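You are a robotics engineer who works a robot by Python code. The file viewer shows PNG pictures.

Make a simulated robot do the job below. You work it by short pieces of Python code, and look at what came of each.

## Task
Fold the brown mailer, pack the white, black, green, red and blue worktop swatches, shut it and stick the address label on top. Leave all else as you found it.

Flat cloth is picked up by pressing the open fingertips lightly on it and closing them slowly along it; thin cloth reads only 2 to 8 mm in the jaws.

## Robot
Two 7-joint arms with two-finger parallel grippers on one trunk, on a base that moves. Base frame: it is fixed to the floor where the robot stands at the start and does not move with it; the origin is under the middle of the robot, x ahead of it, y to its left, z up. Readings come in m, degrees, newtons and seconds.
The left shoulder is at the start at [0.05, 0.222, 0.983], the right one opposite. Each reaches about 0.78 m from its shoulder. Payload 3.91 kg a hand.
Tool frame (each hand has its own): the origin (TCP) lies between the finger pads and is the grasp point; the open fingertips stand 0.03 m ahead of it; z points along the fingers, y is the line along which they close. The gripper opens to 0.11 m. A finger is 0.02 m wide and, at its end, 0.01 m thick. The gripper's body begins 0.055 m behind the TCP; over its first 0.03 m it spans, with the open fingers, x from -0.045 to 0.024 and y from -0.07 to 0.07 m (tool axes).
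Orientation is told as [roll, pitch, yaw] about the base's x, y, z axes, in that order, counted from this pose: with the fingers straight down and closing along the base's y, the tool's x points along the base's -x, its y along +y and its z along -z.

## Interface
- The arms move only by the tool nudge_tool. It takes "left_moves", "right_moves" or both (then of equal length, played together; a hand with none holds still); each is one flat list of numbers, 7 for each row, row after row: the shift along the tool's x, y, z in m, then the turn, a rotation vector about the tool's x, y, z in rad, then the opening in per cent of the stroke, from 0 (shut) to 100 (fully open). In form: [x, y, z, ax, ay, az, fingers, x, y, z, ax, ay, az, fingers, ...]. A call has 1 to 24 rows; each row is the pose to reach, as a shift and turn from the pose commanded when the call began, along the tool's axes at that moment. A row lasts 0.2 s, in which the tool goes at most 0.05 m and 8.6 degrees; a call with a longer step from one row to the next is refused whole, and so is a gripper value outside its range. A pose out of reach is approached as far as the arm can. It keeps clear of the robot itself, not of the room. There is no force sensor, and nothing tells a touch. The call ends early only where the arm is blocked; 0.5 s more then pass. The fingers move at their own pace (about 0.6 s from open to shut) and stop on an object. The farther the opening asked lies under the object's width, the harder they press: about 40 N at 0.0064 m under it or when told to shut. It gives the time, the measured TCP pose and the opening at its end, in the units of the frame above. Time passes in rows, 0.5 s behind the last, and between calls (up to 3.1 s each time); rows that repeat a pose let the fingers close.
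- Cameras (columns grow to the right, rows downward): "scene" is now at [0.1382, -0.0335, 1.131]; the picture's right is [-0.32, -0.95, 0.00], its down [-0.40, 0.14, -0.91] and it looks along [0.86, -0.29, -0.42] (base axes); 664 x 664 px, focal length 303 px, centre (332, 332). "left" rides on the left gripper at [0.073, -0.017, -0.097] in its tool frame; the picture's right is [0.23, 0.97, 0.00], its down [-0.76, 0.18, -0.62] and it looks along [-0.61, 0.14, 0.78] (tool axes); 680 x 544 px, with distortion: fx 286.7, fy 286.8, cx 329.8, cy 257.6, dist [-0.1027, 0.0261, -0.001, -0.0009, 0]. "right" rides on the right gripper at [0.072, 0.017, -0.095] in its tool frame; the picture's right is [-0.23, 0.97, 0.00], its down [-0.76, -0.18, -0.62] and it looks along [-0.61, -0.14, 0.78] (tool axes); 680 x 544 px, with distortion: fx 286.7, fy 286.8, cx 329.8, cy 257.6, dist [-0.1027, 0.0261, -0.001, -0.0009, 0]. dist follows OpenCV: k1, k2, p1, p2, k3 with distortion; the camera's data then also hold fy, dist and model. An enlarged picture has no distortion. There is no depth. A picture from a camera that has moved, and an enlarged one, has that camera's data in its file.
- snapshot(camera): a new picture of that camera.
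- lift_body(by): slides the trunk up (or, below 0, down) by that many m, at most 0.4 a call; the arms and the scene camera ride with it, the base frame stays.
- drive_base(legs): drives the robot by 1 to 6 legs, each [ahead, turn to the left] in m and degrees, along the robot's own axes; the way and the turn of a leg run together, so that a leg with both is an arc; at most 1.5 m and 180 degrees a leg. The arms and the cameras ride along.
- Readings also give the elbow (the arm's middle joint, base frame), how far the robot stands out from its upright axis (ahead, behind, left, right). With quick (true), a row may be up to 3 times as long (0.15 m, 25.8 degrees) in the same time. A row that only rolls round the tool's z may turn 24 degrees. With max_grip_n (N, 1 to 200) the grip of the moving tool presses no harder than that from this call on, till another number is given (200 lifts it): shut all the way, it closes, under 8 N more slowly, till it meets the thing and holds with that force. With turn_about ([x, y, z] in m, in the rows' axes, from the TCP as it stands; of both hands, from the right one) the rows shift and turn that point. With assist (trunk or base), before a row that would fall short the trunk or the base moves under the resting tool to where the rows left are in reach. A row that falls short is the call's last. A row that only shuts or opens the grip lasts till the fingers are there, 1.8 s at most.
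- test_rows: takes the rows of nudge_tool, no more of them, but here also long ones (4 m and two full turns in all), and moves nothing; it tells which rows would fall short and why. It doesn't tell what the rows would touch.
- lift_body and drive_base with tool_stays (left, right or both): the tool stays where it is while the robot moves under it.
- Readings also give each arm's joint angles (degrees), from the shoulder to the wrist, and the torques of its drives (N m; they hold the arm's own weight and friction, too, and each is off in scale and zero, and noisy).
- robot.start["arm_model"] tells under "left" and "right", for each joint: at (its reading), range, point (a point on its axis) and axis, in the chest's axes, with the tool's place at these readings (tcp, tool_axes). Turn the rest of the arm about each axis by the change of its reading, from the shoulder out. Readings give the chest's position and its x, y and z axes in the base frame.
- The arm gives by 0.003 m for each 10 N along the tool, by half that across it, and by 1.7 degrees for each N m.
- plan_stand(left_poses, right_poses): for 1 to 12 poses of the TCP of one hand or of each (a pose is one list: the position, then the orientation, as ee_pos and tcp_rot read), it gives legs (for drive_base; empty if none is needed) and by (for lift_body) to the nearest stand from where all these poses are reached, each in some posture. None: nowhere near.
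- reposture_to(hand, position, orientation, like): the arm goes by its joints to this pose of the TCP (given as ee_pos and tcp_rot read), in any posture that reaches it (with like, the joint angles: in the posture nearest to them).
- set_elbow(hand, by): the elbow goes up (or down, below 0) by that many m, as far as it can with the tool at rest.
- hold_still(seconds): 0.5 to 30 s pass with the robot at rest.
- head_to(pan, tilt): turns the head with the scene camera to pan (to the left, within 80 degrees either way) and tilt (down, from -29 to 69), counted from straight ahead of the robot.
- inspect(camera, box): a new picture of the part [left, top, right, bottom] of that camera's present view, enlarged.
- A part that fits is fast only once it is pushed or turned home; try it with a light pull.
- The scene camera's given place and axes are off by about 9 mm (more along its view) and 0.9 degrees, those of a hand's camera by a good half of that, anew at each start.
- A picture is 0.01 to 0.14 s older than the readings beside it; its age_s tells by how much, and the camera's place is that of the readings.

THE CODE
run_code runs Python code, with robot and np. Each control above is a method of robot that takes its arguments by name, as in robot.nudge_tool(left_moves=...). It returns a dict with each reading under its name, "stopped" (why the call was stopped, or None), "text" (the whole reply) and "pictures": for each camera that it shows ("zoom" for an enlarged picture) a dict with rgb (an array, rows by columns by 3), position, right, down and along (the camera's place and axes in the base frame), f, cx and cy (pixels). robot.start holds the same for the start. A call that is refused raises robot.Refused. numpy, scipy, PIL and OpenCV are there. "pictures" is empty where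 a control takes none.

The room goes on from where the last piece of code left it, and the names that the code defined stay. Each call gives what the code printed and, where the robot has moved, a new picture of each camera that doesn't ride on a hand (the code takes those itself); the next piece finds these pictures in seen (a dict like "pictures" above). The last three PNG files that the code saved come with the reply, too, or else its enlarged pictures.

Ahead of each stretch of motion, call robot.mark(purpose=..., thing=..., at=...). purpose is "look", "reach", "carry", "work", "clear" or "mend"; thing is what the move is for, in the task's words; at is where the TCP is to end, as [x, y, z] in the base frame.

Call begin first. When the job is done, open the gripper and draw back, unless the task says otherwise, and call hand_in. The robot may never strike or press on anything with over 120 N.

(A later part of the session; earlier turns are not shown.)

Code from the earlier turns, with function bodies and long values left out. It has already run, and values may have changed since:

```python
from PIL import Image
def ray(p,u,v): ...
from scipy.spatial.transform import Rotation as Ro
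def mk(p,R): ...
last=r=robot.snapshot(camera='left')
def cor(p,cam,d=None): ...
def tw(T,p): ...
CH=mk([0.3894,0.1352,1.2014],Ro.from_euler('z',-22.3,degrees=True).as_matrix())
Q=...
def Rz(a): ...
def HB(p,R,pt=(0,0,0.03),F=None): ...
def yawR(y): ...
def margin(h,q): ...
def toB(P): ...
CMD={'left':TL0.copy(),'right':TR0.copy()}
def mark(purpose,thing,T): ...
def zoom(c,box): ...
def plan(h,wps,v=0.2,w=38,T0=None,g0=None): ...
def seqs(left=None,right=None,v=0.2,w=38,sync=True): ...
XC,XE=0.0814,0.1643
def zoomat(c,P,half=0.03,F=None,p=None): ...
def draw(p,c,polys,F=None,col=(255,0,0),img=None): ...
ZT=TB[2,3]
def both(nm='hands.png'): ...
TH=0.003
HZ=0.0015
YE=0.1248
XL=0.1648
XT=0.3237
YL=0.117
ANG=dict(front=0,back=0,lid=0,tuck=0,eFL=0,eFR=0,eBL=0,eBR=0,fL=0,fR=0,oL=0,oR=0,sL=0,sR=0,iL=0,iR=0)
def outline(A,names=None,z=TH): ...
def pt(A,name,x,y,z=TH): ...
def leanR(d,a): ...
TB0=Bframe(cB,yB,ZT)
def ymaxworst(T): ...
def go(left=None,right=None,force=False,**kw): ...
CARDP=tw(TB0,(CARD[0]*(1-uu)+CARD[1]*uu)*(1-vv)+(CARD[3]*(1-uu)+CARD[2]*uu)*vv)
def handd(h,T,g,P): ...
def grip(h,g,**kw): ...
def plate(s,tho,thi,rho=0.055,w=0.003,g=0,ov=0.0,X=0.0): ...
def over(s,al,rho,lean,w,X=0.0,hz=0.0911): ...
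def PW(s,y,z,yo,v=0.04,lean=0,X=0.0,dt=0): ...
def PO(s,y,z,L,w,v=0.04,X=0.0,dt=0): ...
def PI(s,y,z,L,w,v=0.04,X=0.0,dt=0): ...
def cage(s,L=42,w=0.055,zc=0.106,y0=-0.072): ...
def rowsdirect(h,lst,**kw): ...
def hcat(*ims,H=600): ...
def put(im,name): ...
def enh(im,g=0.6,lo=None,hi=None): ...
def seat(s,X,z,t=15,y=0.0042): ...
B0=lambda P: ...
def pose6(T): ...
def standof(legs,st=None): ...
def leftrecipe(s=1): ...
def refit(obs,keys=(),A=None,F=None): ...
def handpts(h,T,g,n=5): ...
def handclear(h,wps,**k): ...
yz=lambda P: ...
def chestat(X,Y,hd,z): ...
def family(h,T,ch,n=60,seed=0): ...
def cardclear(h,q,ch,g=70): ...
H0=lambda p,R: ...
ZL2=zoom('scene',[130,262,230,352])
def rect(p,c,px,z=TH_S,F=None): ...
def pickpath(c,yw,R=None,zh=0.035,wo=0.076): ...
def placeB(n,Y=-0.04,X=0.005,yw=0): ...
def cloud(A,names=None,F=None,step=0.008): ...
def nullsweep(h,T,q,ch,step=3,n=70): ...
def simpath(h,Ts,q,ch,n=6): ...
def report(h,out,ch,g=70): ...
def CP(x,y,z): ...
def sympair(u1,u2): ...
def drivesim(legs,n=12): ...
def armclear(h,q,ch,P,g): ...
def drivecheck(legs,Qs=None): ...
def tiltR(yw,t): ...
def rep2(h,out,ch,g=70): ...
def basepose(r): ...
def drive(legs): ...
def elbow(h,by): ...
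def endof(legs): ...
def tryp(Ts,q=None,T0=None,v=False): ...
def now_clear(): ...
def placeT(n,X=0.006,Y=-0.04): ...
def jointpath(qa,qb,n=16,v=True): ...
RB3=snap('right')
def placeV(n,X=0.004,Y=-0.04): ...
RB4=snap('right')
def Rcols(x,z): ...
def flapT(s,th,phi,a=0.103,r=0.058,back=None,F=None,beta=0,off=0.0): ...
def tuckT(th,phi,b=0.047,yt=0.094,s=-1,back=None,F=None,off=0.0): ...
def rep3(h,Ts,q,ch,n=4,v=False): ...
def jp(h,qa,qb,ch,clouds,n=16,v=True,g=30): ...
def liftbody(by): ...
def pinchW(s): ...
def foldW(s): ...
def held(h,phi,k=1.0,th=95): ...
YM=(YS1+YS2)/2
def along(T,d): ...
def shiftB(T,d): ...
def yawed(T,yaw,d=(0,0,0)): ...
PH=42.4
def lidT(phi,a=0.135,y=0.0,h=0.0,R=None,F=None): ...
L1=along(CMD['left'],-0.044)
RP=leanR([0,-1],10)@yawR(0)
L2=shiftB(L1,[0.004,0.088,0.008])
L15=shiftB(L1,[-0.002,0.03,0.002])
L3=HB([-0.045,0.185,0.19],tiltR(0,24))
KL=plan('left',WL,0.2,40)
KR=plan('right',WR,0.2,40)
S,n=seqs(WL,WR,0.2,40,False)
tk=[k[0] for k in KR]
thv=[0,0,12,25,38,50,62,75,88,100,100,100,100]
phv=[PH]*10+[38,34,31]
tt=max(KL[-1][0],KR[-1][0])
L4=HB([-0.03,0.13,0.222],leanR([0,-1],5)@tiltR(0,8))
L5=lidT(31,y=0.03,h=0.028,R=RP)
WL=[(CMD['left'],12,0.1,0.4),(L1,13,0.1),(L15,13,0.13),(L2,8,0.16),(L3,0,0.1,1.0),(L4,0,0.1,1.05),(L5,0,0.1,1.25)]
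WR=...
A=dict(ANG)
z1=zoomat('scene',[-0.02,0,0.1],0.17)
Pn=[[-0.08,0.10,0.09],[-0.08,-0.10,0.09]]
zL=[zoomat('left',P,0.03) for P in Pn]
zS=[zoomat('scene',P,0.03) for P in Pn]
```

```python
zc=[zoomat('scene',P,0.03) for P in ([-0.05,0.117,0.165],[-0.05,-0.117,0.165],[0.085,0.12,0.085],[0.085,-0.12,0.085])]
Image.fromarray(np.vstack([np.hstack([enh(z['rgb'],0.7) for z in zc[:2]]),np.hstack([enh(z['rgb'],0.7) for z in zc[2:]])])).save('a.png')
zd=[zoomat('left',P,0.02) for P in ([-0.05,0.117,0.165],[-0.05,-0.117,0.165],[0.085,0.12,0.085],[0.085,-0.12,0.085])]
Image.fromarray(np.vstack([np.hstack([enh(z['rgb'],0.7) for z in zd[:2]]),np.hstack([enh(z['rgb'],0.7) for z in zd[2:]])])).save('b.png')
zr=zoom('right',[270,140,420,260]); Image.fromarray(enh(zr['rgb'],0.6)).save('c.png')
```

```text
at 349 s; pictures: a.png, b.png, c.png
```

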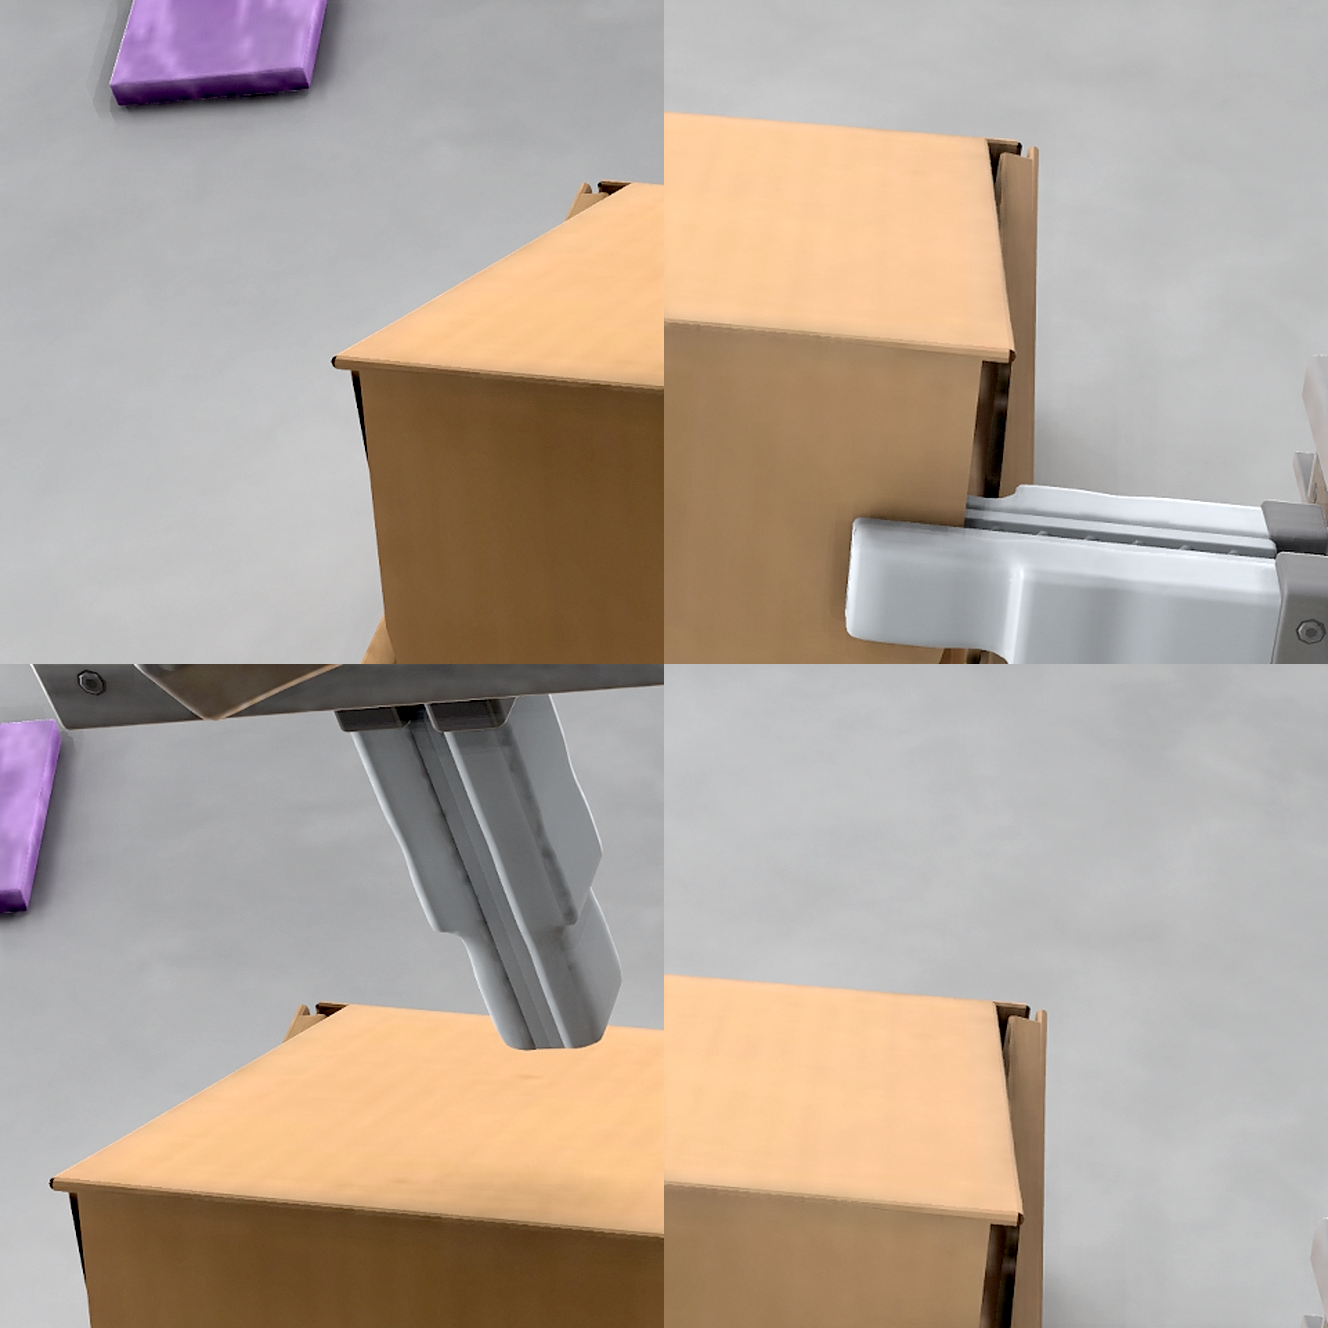

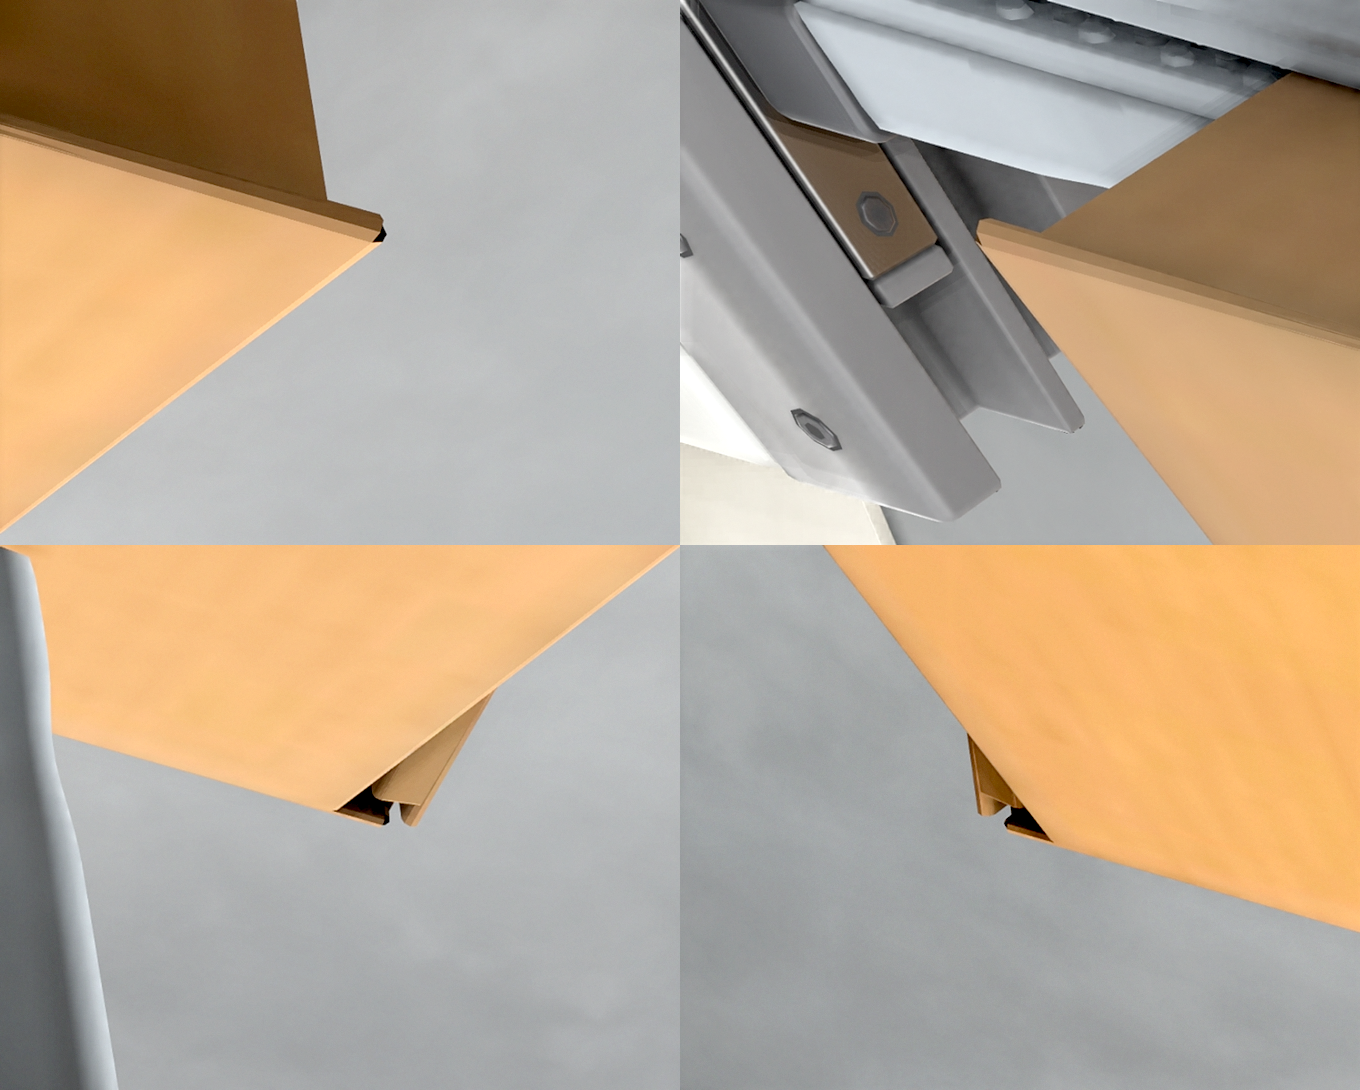

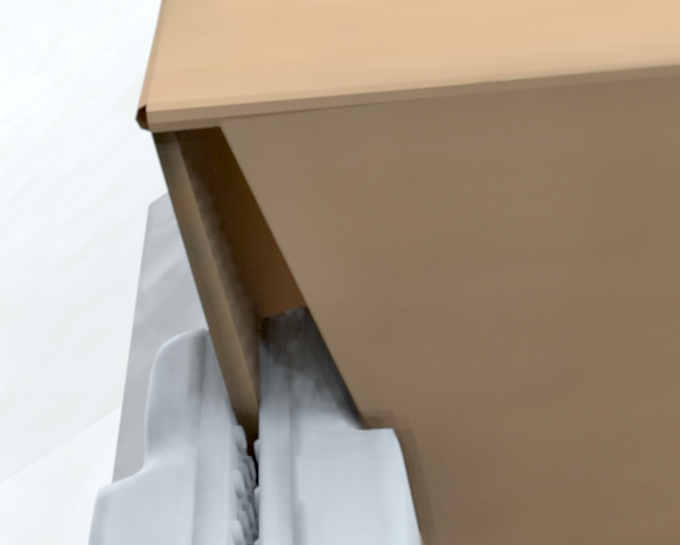

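```python
obs=[(zL[0],'left','front',(-XE,YE,HZ),(539,266)),(zL[1],'left','front',(-XE,-YE,HZ),(851-680,43)),
     (zS[0],'scene','front',(-XE,YE,TH),(221,372)),(zS[1],'scene','front',(-XE,-YE,TH),(1144-664,394)),
     (zS[0],'scene','sL',(-0.0785,YM,0),(233,341)),(zS[1],'scene','sR',(-0.0785,-YM,0),(1146-664,361)),
     (zc[0],'scene','lid',(XT,YL+0.001,HZ),(335,361)),(zc[1],'scene','lid',(XT,-YL-0.001,HZ),(1012-664,356)),
     (zd[0],'left','lid',(XT,YL+0.001,HZ),(380,230)),(zd[1],'left','lid',(XT,-YL-0.001,HZ),(982-680,234)),
     (zc[2],'scene','back',(XL,YE,HZ),(319,1007-664)),(zc[3],'scene','back',(XL,-YE,HZ),(1027-664,1008-664)),
     (zd[2],'left','back',(XL,YE,HZ),(386,820-545)),(zd[3],'left','back',(XL,-YE,HZ),(1008-680,822-545))]
F3,A3=refit(obs,('front','back','lid'),A=A); PH=180-A3['back']-A3['lid']; print('phi',PH)
TB=F3.copy(); ANG['front']=A3['front']; ANG['back']=A3['back']
OT=np.linalg.inv(tuckT(99,PH))@CMD['right']; print((OT[:3,3]*1000).round(1),Ro.from_matrix(OT[:3,:3]).as_rotvec(degrees=True).round(1))
P1=PH-7.5
WR=[(tuckT(99.4,PH-2.5)@OT,None,0.03),(tuckT(99.4,PH-5)@OT,None,0.03),(tuckT(99.2,P1)@OT,None,0.03)]
A_=dict(A3); A_['lid']=180-ANG['back']-P1
print('tip',toB(tw(WR[-1][0],[0,0,.03])).round(4),'finger low',toB(tw(WR[-1][0],[[-.01,y,0] for y in(-.0175,.0175)])).round(4))
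L6=lidT(P1,y=0.02,h=0.0035,R=RP); print(toB(tw(L6,[0,0,.03])).round(4))
```

```text
dx,dy mm [-1.  -0.7] yaw 0.71 {'front': 87.0, 'back': 87.9, 'lid': 62.0} res mm [1.9 0.7 0.7 0.7 1.1 0.5 0.8 0.7 1.1 0.6 1.  1.3 1.7 0.6]
phi 30.14029863207582
[2.5 0.3 1.6] [-0.7  0.3  0.9]
tip [[-0.0718 -0.0924  0.1028]] finger low [[-0.0916 -0.1222  0.0973]
 [-0.0577 -0.1226  0.0887]]
[[-0.0382  0.02    0.1414]]
at 349 s; pictures: none, as the robot has not moved
```

```python
mark('work','lid of the brown mailer',WR[-1][0])
r=go(left=[(lidT(P1+3,y=0.022,h=0.012,R=RP),0,0.05),(L6,0,0.03)],right=WR,v=0.05,w=20)
A=dict(A3); A['lid']=180-ANG['back']-P1
zL=[zoomat('left',P,0.035) for P in Pn]
z1=zoomat('scene',[-0.02,0,0.1],0.16)
Image.fromarray(np.hstack([enh(z['rgb'],0.6) for z in zL])).save('a.png')
Image.fromarray(enh(z1['rgb'],0.7)).save('b.png')
```

```text
t 351.1 stopped None chest z 1.2351
  left tip [-0.039   0.0188  0.1419] err mm [-0.8 -1.2  0.5] deg [ 0.2  0.1 -0.2] w 0.0 q [  96   36 -102   99   99  -72   58] elbow [-0.2   0.29  0.41]
  right tip [-0.0733 -0.0921  0.1025] err mm [-1.5  0.3 -0.3] deg [-0.1 -0.4  0.3] w 0.0015 q [  42   43  -77   88  -11   44 -108] elbow [-0.26 -0.51  0.22]
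at 351 s; pictures: scene, a.png, b.png
```

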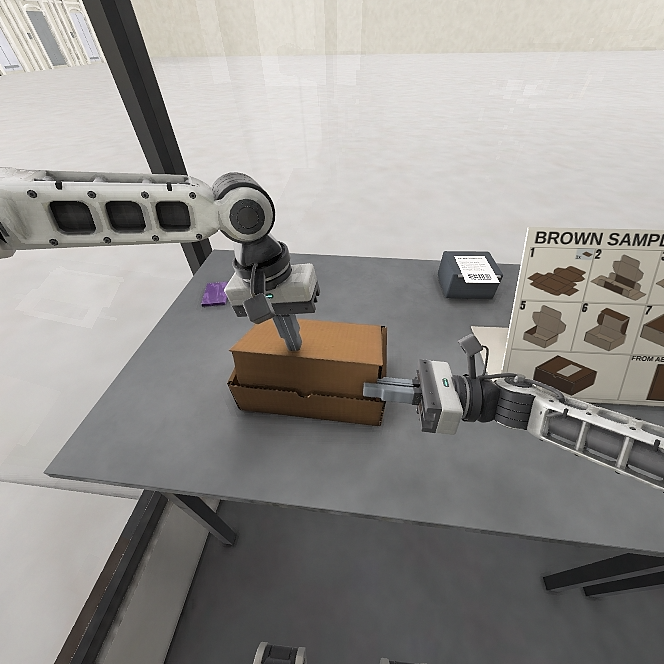

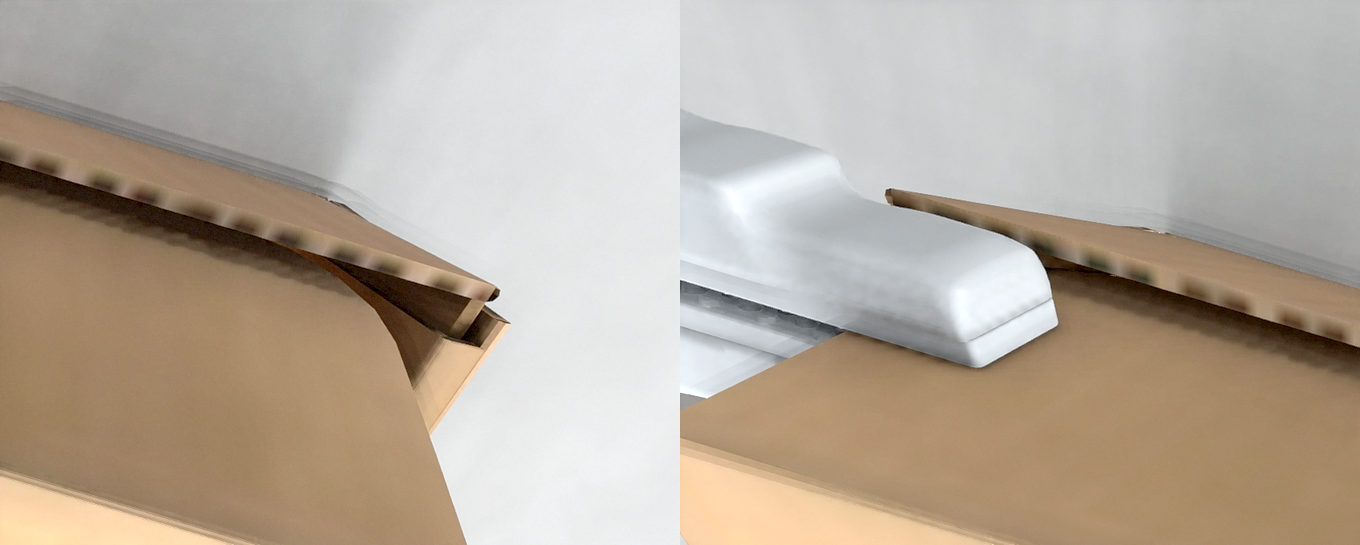

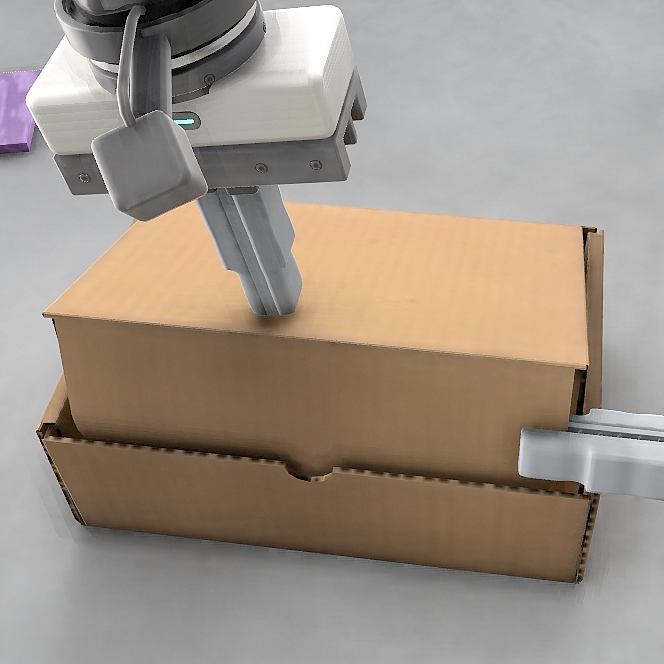

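```python
zlab=zoomat('scene',[0.33,-0.385,0.06],0.1,F=TB0)
zcard=zoom('scene',[490,215,664,415])
Image.fromarray(hcat(zlab['rgb'],zcard['rgb'],H=664)).save('a.png')
for n_ in('RB3','RB4','Zl','ZL2'): print(n_,type(globals().get(n_)), globals()[n_]['rgb'].shape if isinstance(globals().get(n_),dict) else '')
Image.fromarray(hcat(RB3['rgb'],RB4['rgb'],H=600)).save('b.png')
zl2=zoomat('left',[0.3,-0.385,0.06],0.08,F=TB0)
Image.fromarray(hcat(zl2['rgb'],ZL2['rgb'],H=600)).save('c.png')
```

```text
RB3 <class 'dict'> (544, 680, 3)
RB4 <class 'dict'> (544, 680, 3)
Zl <class 'dict'> (664, 664, 3)
ZL2 <class 'dict'> (664, 664, 3)
at 351 s; pictures: a.png, b.png, c.png
```

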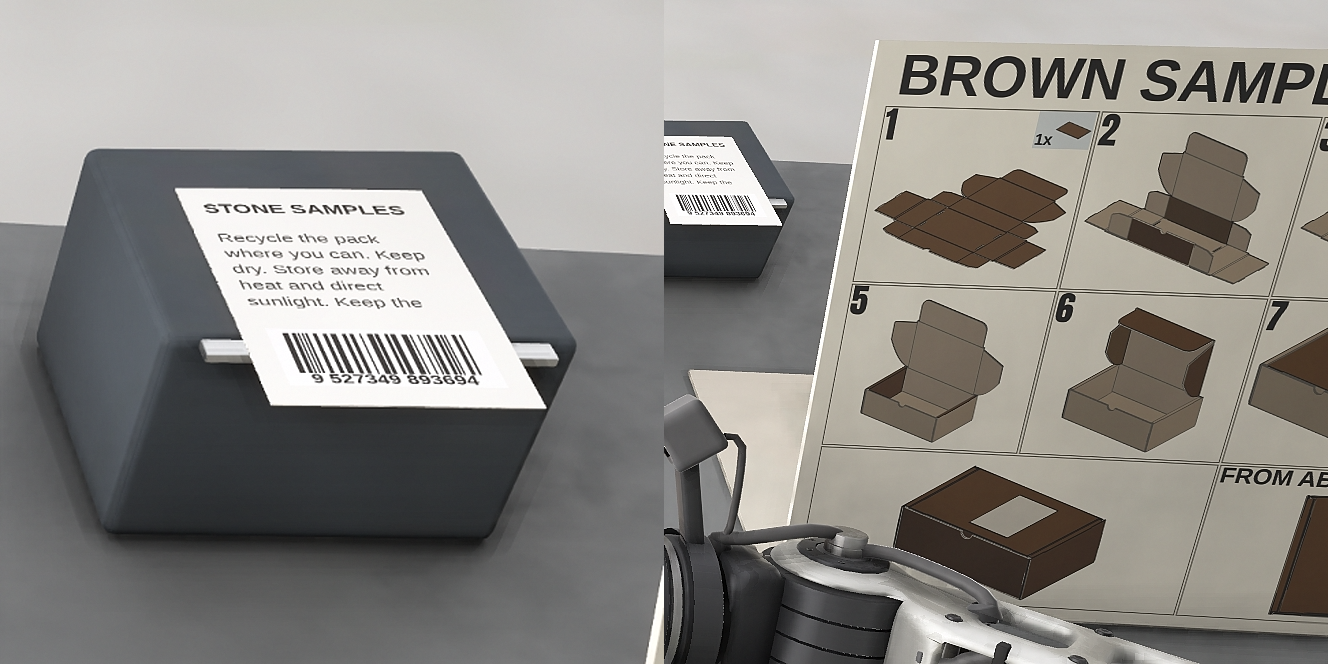

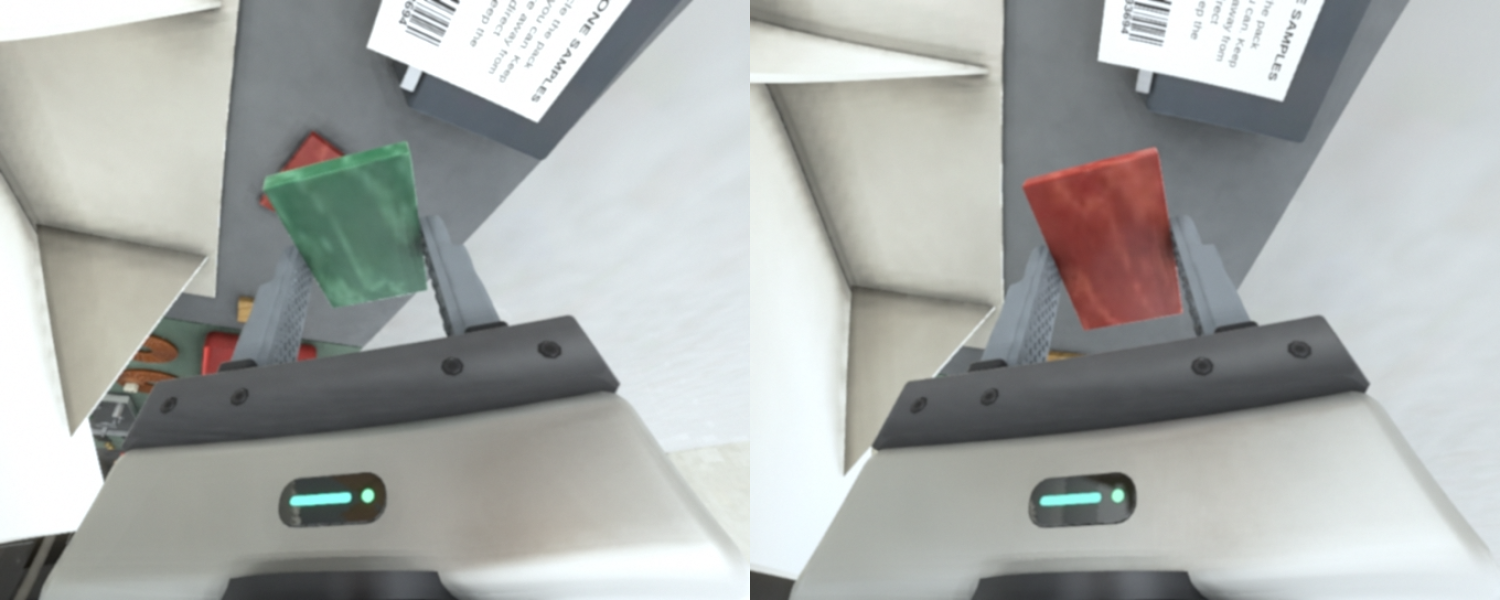

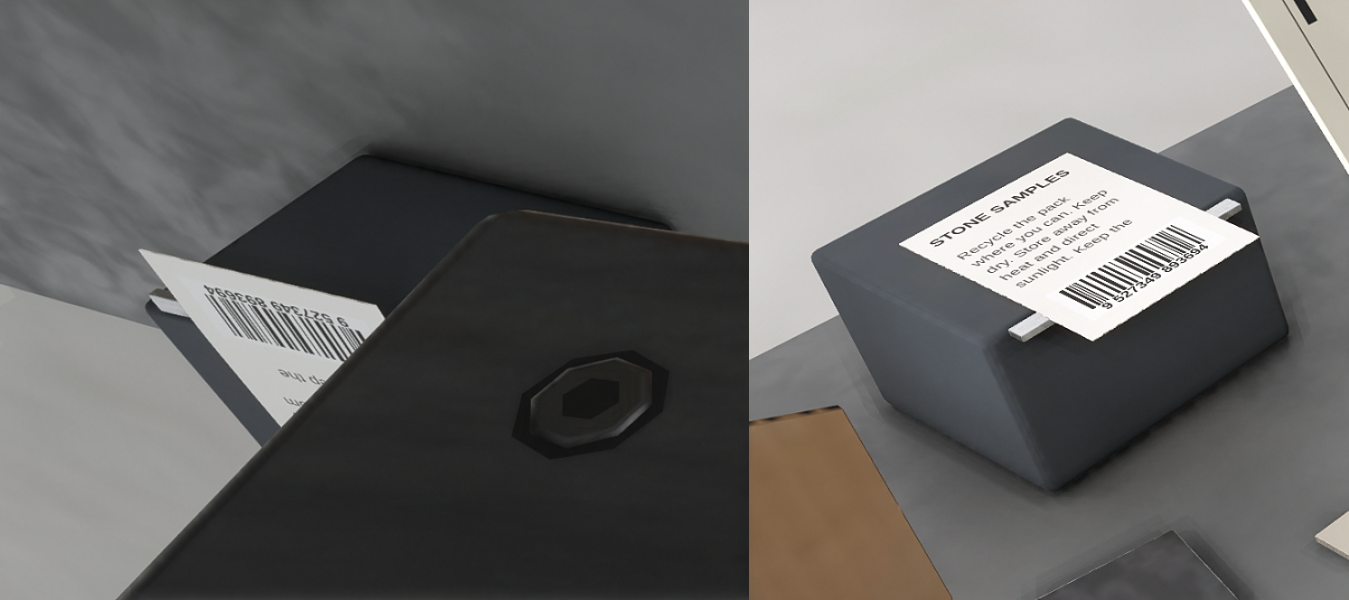

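```python
k3=544/600
def T3(obs):
    M=np.zeros((3,3)); b=np.zeros(3); R_=[]
    for p,c,uv in obs:
        o,d=ray(cor(p,c),*uv); P=np.eye(3)-np.outer(d,d); M+=P; b+=P@o; R_.append((o,d))
    X=np.linalg.solve(M,b); return X,[round(float(np.linalg.norm(np.cross(X-o,d))*1000),1) for o,d in R_]
kz=664/600; kl=545/600
C={'FL':[(zlab,'scene',(175,188)),(ZL2,'scene',((899-749)*kz,243*kz))],
   'FR':[(zlab,'scene',(421,190)),(ZL2,'scene',((1069-749)*kz,153*kz)),(RB3,'right',(538*k3,122*k3)),(RB4,'right',((1283-750)*k3,101*k3))],
   'NR':[(zlab,'scene',(546,409)),(ZL2,'scene',((1260-749)*kz,237*kz)),(RB3,'right',(366*k3,47*k3)),(RB4,'right',((1097-750)*k3,61*k3)),(zl2,'left',(138*kl,249*kl))],
   'NL':[(zlab,'scene',(271,405)),(ZL2,'scene',((1092-749)*kz,341*kz)),(zl2,'left',(376*kl,305*kl))]}
LC={}
for k,o in C.items():
    X,res=T3(o); LC[k]=B0(X)[0]; print(k,LC[k].round(4),res)
```

```text
FL [ 0.3448 -0.33    0.0959] [0.9, 0.9]
FR [ 0.39   -0.4149  0.0753] [1.0, 1.7, 0.2, 1.1]
NR [ 0.277  -0.4283  0.0751] [0.3, 2.1, 0.7, 0.5, 2.3]
NL [ 0.2686 -0.3527  0.0747] [0.5, 1.8, 1.9]
at 351 s; pictures: none, as the robot has not moved
```

```python
for k,uv in(('FL',(175,188)),('FR',(421,190)),('NR',(546,409)),('NL',(271,405)),('barL',(203,341)),('barR',(552,345)),('topNL',(168,338)),('topNR',(578,343))):
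    o,d=ray(cor(zlab,'scene'),*uv); X=o+d*(ZT+0.075-o[2])/d[2]; print(k,B0(X)[0].round(4))
LF=TB0@mk([0.2728,-0.3905,0.075],Rz(6.6))
def Ry_(a): return Ro.from_euler('y',a,degrees=True).as_matrix()
def labT(F,u=0.017,v=0.015,al=-28,p=7,h=0.0,back=0.0):
    R=Ry_(p)@Rz(al)@Rcols([0,1,0],[1,0,0]); T=HB([u,v,h],R,F=F); return along(T,-back)
Ac=dict(ANG); Ac.update(lid=180-ANG['back'],tuck=92,fL=90,fR=90)
BOXC=cloud(Ac,['front','back','lid','oL','oR','sL','sR'])
print('chest now',B0(CH[:3,3]).round(3), 'base',B0(basepose(last)[:3,3]).round(3))
def edgegap(ch):
    hip=np.array([[-0.15,-0.171,0],[0.04,-0.171,0],[0.135,0,0],[0.1,0.1,0],[0.1,-0.1,0],[-0.15,0.171,0],[0.04,0.171,0]]); H_=B0(tw(ch,hip))
    return float((-0.2305-0.04*(H_[:,1]+0.03)-H_[:,0]).min())
res=[]
for al,v in((-22,0.02),(-28,0.018),(-35,0.018)):
  T=labT(LF,v=v,al=al)
  for X in(-0.44,-0.41):
    for Y in(-0.16,-0.2,-0.26,-0.32):
      for hd in(0,-12,-24):
        for z in(0.383,0.30):
            ch=chestat(X,Y,hd,z); fam=family('left',T,ch,n=5)
            if not fam: continue
            sc=[]
            for q in fam:
                c=min(armclear('left',q,ch,CARDP,15).values()); b=min(armclear('left',q,ch,BOXC,15).values()); sc.append((min(c,b),margin('left',q),c,b,q))
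            s=max(sc,key=lambda s:min(s[0]/0.04,s[1]/25))
            res.append((min(s[0]/0.04,s[1]/25),al,X,Y,hd,z,round(edgegap(ch),3),round(s[1]),round(s[2],3),round(s[3],3),s[4].round().astype(int).tolist()))
res.sort(key=lambda r:-r[0])
for r_ in res[:30]: print(round(r_[0],2),r_[1:])
```

```text
FL [ 0.3831 -0.3402  0.075 ]
FR [ 0.3924 -0.4159  0.075 ]
NR [ 0.2769 -0.4286  0.075 ]
NL [ 0.2681 -0.3531  0.075 ]
barL [ 0.2978 -0.3382  0.075 ]
barR [ 0.3098 -0.4372  0.075 ]
topNL [ 0.298  -0.3284  0.075 ]
topNR [ 0.3119 -0.4448  0.075 ]
chest now [[-0.486 -0.164  0.385]] base [[-0.485 -0.161 -0.85 ]]
0.71 (-28, -0.41, -0.16, -24, 0.3, 0.051, 18, np.float64(0.046), np.float64(0.036), [86, 9, -129, 65, -3, -58, 44])
0.67 (-22, -0.44, -0.32, -24, 0.3, 0.087, 17, np.float64(0.027), np.float64(0.027), [24, -6, 6, 84, -15, -23, -81])
0.67 (-22, -0.41, -0.16, -24, 0.3, 0.051, 19, np.float64(0.027), np.float64(0.046), [85, 6, -128, 62, 3, -63, 39])
0.67 (-22, -0.44, -0.16, -24, 0.383, 0.081, 18, np.float64(0.027), np.float64(0.054), [68, -5, -127, 26, -7, -46, 46])
0.67 (-22, -0.44, -0.16, -24, 0.3, 0.081, 18, np.float64(0.027), np.float64(0.046), [84, 4, -129, 52, 4, -55, 40])
0.67 (-22, -0.41, -0.2, -24, 0.3, 0.052, 18, np.float64(0.027), np.float64(0.051), [88, 13, -129, 71, 0, -65, 42])
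0.66 (-35, -0.41, -0.32, 0, 0.383, 0.056, 16, np.float64(0.067), np.float64(0.034), [71, -2, -131, 40, 134, 36, -105])
0.64 (-22, -0.44, -0.2, -24, 0.3, 0.082, 16, np.float64(0.027), np.float64(0.052), [87, 11, -131, 63, 1, -59, 43])
0.63 (-22, -0.41, -0.26, -24, 0.3, 0.055, 16, np.float64(0.027), np.float64(0.055), [90, 23, -131, 83, -5, -67, 44])
0.6 (-22, -0.41, -0.32, -24, 0.3, 0.057, 16, np.float64(0.027), np.float64(0.024), [18, -7, 5, 91, -17, -25, -79])
0.59 (-22, -0.44, -0.32, -24, 0.383, 0.087, 15, np.float64(0.027), np.float64(0.038), [23, -8, 12, 69, -16, -7, -83])
0.55 (-35, -0.44, -0.26, -12, 0.383, 0.088, 14, np.float64(0.067), np.float64(0.033), [72, 2, -133, 38, 144, 38, -108])
0.55 (-22, -0.44, -0.26, -24, 0.3, 0.085, 14, np.float64(0.027), np.float64(0.057), [90, 21, -133, 75, -4, -61, 47])
0.51 (-22, -0.41, -0.32, -24, 0.383, 0.057, 13, np.float64(0.027), np.float64(0.035), [17, -10, 10, 77, -18, -9, -82])
0.51 (-35, -0.44, -0.32, 0, 0.3, 0.086, 13, np.float64(0.067), np.float64(0.03), [84, -1, -134, 47, 144, 32, -106])
0.49 (-35, -0.41, -0.26, -24, 0.383, 0.055, 12, np.float64(0.067), np.float64(0.034), [79, 23, -135, 70, 152, 57, -118])
0.47 (-28, -0.44, -0.26, -24, 0.3, 0.085, 12, np.float64(0.046), np.float64(0.046), [91, 23, -135, 76, -11, -56, 52])
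0.45 (-35, -0.44, -0.26, -24, 0.383, 0.085, 11, np.float64(0.067), np.float64(0.035), [78, 21, -136, 61, 151, 51, -113])
0.44 (-28, -0.44, -0.16, -24, 0.383, 0.081, 13, np.float64(0.046), np.float64(0.018), [44, -10, -14, 32, -107, -19, 27])
0.43 (-35, -0.44, -0.26, 0, 0.3, 0.084, 11, np.float64(0.067), np.float64(0.024), [79, -12, -134, 32, 148, 27, -109])
0.43 (-22, -0.44, -0.26, -12, 0.383, 0.088, 11, np.float64(0.027), np.float64(0.029), [41, -12, -17, 36, -104, -17, 21])
0.42 (-22, -0.44, -0.32, -12, 0.3, 0.09, 11, np.float64(0.027), np.float64(0.023), [32, -12, -3, 68, -22, -18, -75])
0.42 (-22, -0.44, -0.2, -24, 0.383, 0.082, 11, np.float64(0.027), np.float64(0.017), [37, -12, -1, 44, -104, -18, 10])
0.41 (-35, -0.41, -0.32, -12, 0.3, 0.06, 10, np.float64(0.067), np.float64(0.031), [92, 20, -137, 77, 153, 49, -119])
0.41 (-35, -0.44, -0.32, -12, 0.3, 0.09, 10, np.float64(0.067), np.float64(0.031), [90, 17, -137, 68, 151, 43, -114])
0.41 (-28, -0.44, -0.32, -12, 0.383, 0.09, 16, np.float64(0.046), np.float64(0.016), [33, -7, -7, 52, 2, -1, -90])
0.4 (-28, -0.41, -0.32, -12, 0.383, 0.06, 10, np.float64(0.046), np.float64(0.052), [77, 13, -132, 63, 154, 53, -122])
0.39 (-35, -0.41, -0.32, -24, 0.383, 0.057, 10, np.float64(0.067), np.float64(0.037), [80, 32, -137, 77, 145, 58, -114])
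0.38 (-28, -0.44, -0.32, 0, 0.383, 0.086, 10, np.float64(0.046), np.float64(0.056), [65, -13, -134, 17, 139, 29, -102])
0.38 (-22, -0.41, -0.32, -12, 0.3, 0.06, 10, np.float64(0.027), np.float64(0.022), [26, -13, -5, 77, -21, -21, -77])
at 351 s; pictures: none, as the robot has not moved
```

```python
Tn=CMD['right']; ny=TB[:3,:3].T@Tn[:3,1]; sg=-np.sign(ny[0]); print('tool y in box frame',ny.round(2))
Ra=Tn@mk([0,sg*0.003,0],np.eye(3)); Rb=along(Ra,-0.04)
tipb=toB(tw(Rb,[0,0,.03]))[0]; Rr=TB[:3,:3].T@Rb[:3,:3]
Rc=HB(tipb+[-0.015,-0.035,0.045],Ro.from_euler('x',-22,degrees=True).as_matrix()@Rr)
WR=[(Ra,8.5,0.1,0.4),(Rb,8.5,0.08),(Rc,0,0.1,1.0)]
def hcon(phi): return 0.0035-0.0022*(P1-phi)/P1
WL=[(CMD['left'],0,0.1,1.0)]+[(lidT(p,y=0.02,h=hcon(p),R=RP),0,0.04) for p in (19,14,9,4)]+[(lidT(-1.5,y=0.02,h=0.0013,R=RP),0,0.025)]
rep3('right',[CMD['right']]+[w[0] for w in WR],Q['right'],CH); rep3('left',[CMD['left']]+[w[0] for w in WL],Q['left'],CH)
print([toB(tw(w[0],[0,0,.03]))[0].round(4).tolist() for w in WL]); print(TB[:3,:3].T@Rc[:3,2])
mark('work','lid of the brown mailer',WL[-1][0])
r=go(left=WL,right=WR,v=0.1,w=35,sync=False)
a5,b5=both()
z1=zoomat('scene',[-0.02,0,0.06],0.16); Image.fromarray(enh(z1['rgb'],0.7)).save('b.png')
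```

```text
tool y in box frame [ 0.97 -0.01 -0.25]
  right err 0.0001 margin 34 [ 67  64 -93 110 -31  35 -77] end [ 67  64 -93 110 -31  35 -77] glass -0.556 elbow z 0.22 card 0.069
  left err 0.0000 margin 41 [  90   36 -106  100   92  -65   60] end [  90   36 -106  100   92  -65   60] glass 0.242 elbow z 0.38 card 0.323
[[-0.0382, 0.02, 0.1414], [-0.0417, 0.02, 0.1332], [-0.0455, 0.02, 0.1215], [-0.0483, 0.02, 0.1096], [-0.05, 0.02, 0.0974], [-0.0506, 0.02, 0.0841]]
[ 0.0123  0.9277 -0.373 ]
t 354.2 stopped None chest z 1.2354
  left tip [-0.0496  0.0188  0.0866] err mm [ 0.9 -1.2  2.5] deg [ 0.1  0.1 -0.2] w 0.0 q [  90   36 -106  100   93  -65   60] elbow [-0.2   0.29  0.38]
  right tip [-0.0891 -0.1661  0.1472] err mm [ 1.2  1.3 -1.2] deg [-0.1  0.  -0. ] w 0.0001 q [ 67  63 -93 110 -31  35 -77] elbow [-0.27 -0.57  0.33]
at 354 s; pictures: scene, hands.png, b.png
```

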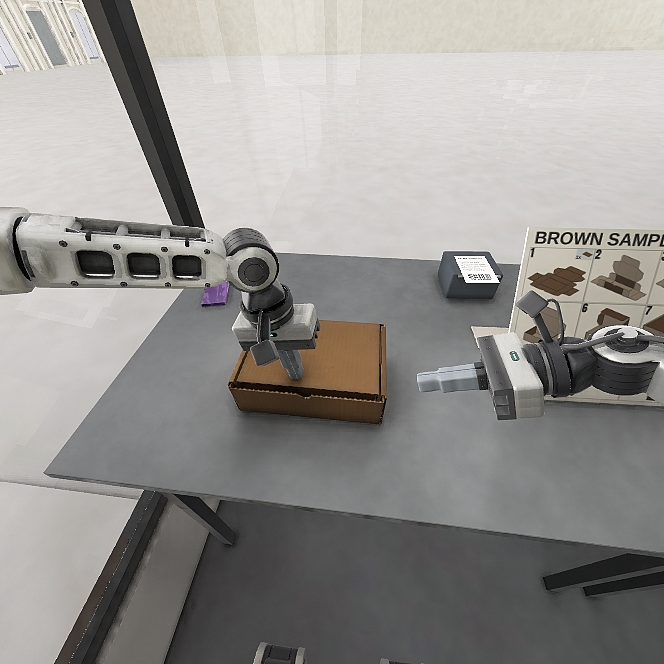

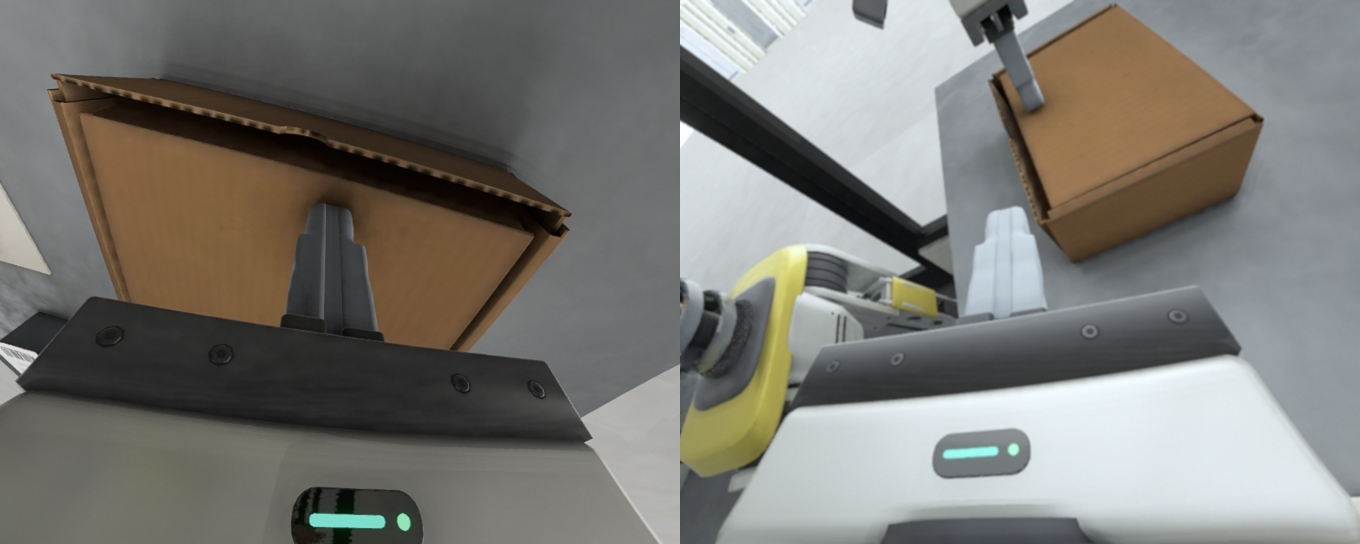

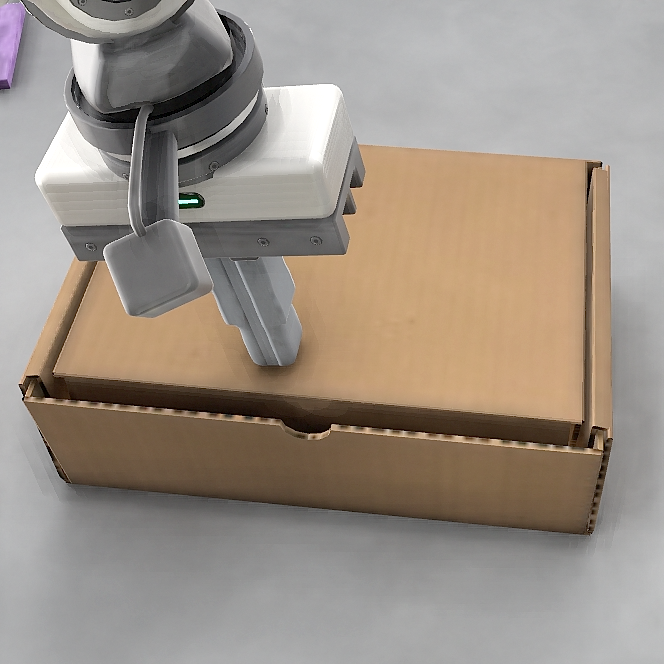

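```python
A=dict(ANG); A.update(lid=180-ANG['back'],tuck=88,fL=90,fR=90)
Pc=[[-0.078,0.118,0.085],[-0.078,-0.118,0.085],[0.084,-0.12,0.085]]
zS=[zoomat('scene',P,0.02) for P in Pc]; zL=[zoomat('left',P,0.022) for P in Pc[:2]]; zR=[zoomat('right',P,0.022) for P in Pc]
Image.fromarray(np.hstack([enh(z['rgb'],0.7) for z in zS])).save('a.png')
Image.fromarray(np.hstack([enh(z['rgb'],0.7) for z in zL])).save('b.png')
Image.fromarray(np.hstack([enh(z['rgb'],0.7) for z in zR])).save('c.png')
```

```text
at 354 s; pictures: a.png, b.png
```

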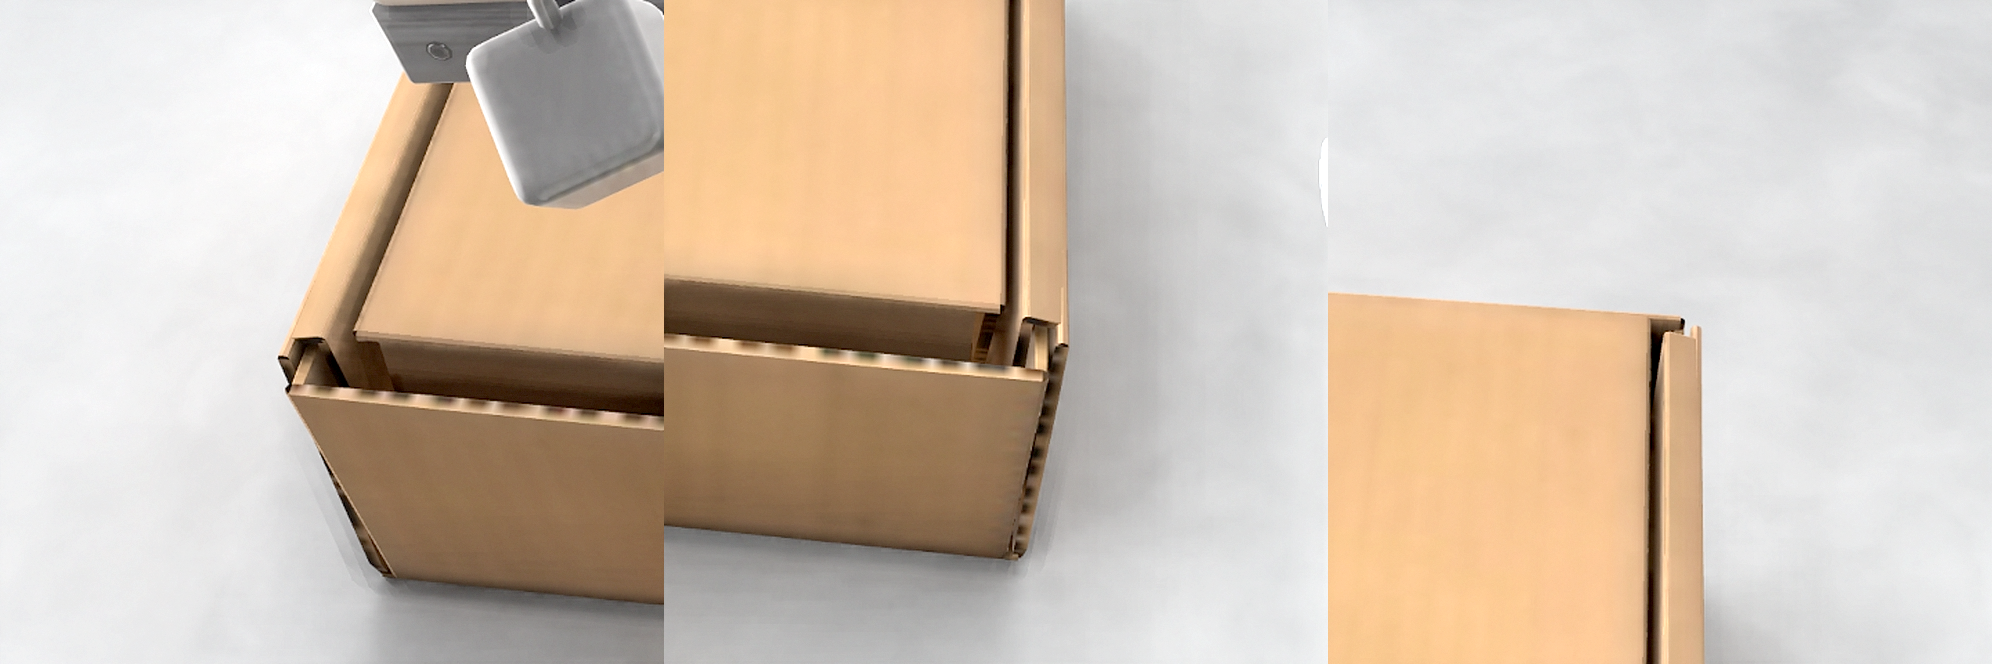

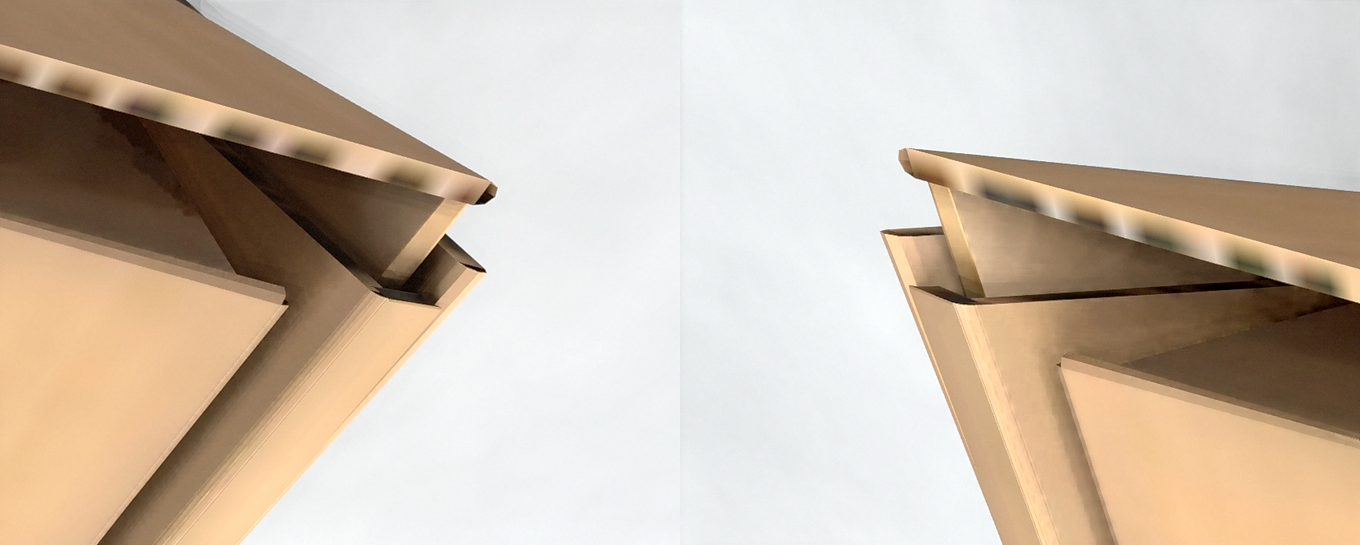

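```python
kk=1992/1992
obs=[(zL[0],'left','front',(-XE,YE,HZ),(487,193)),(zL[1],'left','front',(-XE,-YE,HZ),(908-680,163)),
     (zS[0],'scene','front',(-XE,YE,HZ),(291,389)),(zS[1],'scene','front',(-XE,-YE,HZ),(1043-664,374)),
     (zS[0],'scene','sL',(-0.0785,YM,0),(312,338)),(zS[1],'scene','sR',(-0.0785,-YM,0),(1043-664,319)),
     (zL[0],'left','sL',(-0.0785,YM,0),(412,302)),(zL[1],'left','sR',(-0.0785,-YM,0),(938-680,296)),
     (zS[0],'scene','lid',(XT,YL+0.001,HZ),(356,334)),(zS[1],'scene','lid',(XT,-YL-0.001,HZ),(1002-664,308)),
     (zL[0],'left','lid',(XT,YL+0.001,HZ),(283,302)),(zL[1],'left','lid',(XT,-YL-0.001,HZ),(1064-680,366)),
     (zS[2],'scene','back',(XL,-YE,HZ),(1681-1328,322)),(zS[2],'scene','sR',(0.0785,-YM,0),(1682-1328,335))]
F4,A4=refit(obs,('front','back','lid'),A=A); print('phi',180-A4['back']-A4['lid'])
print('lid crease',pt(A4,'lid',XT,0,0).round(4),'front top',pt(A4,'front',-XE,0.05,TH).round(4),'hinge',pt(A4,'back',XL,0,0).round(4))
Image.fromarray(np.hstack([enh(z['rgb'],0.7) for z in zR])).save('c2.png')
```

```text
dx,dy mm [2.  0.1] yaw 0.97 {'front': 84.5, 'back': 87.4, 'lid': 93.6} res mm [1.4 0.5 0.5 0.3 1.1 0.2 1.4 0.4 0.9 0.6 1.  0.7 0.7 0.5]
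phi -1.028979093302354
lid crease [-0.0738  0.      0.0835] front top [-0.0878  0.05    0.0842] hinge [0.0866 0.     0.0847]
at 354 s; pictures: none, as the robot has not moved
```

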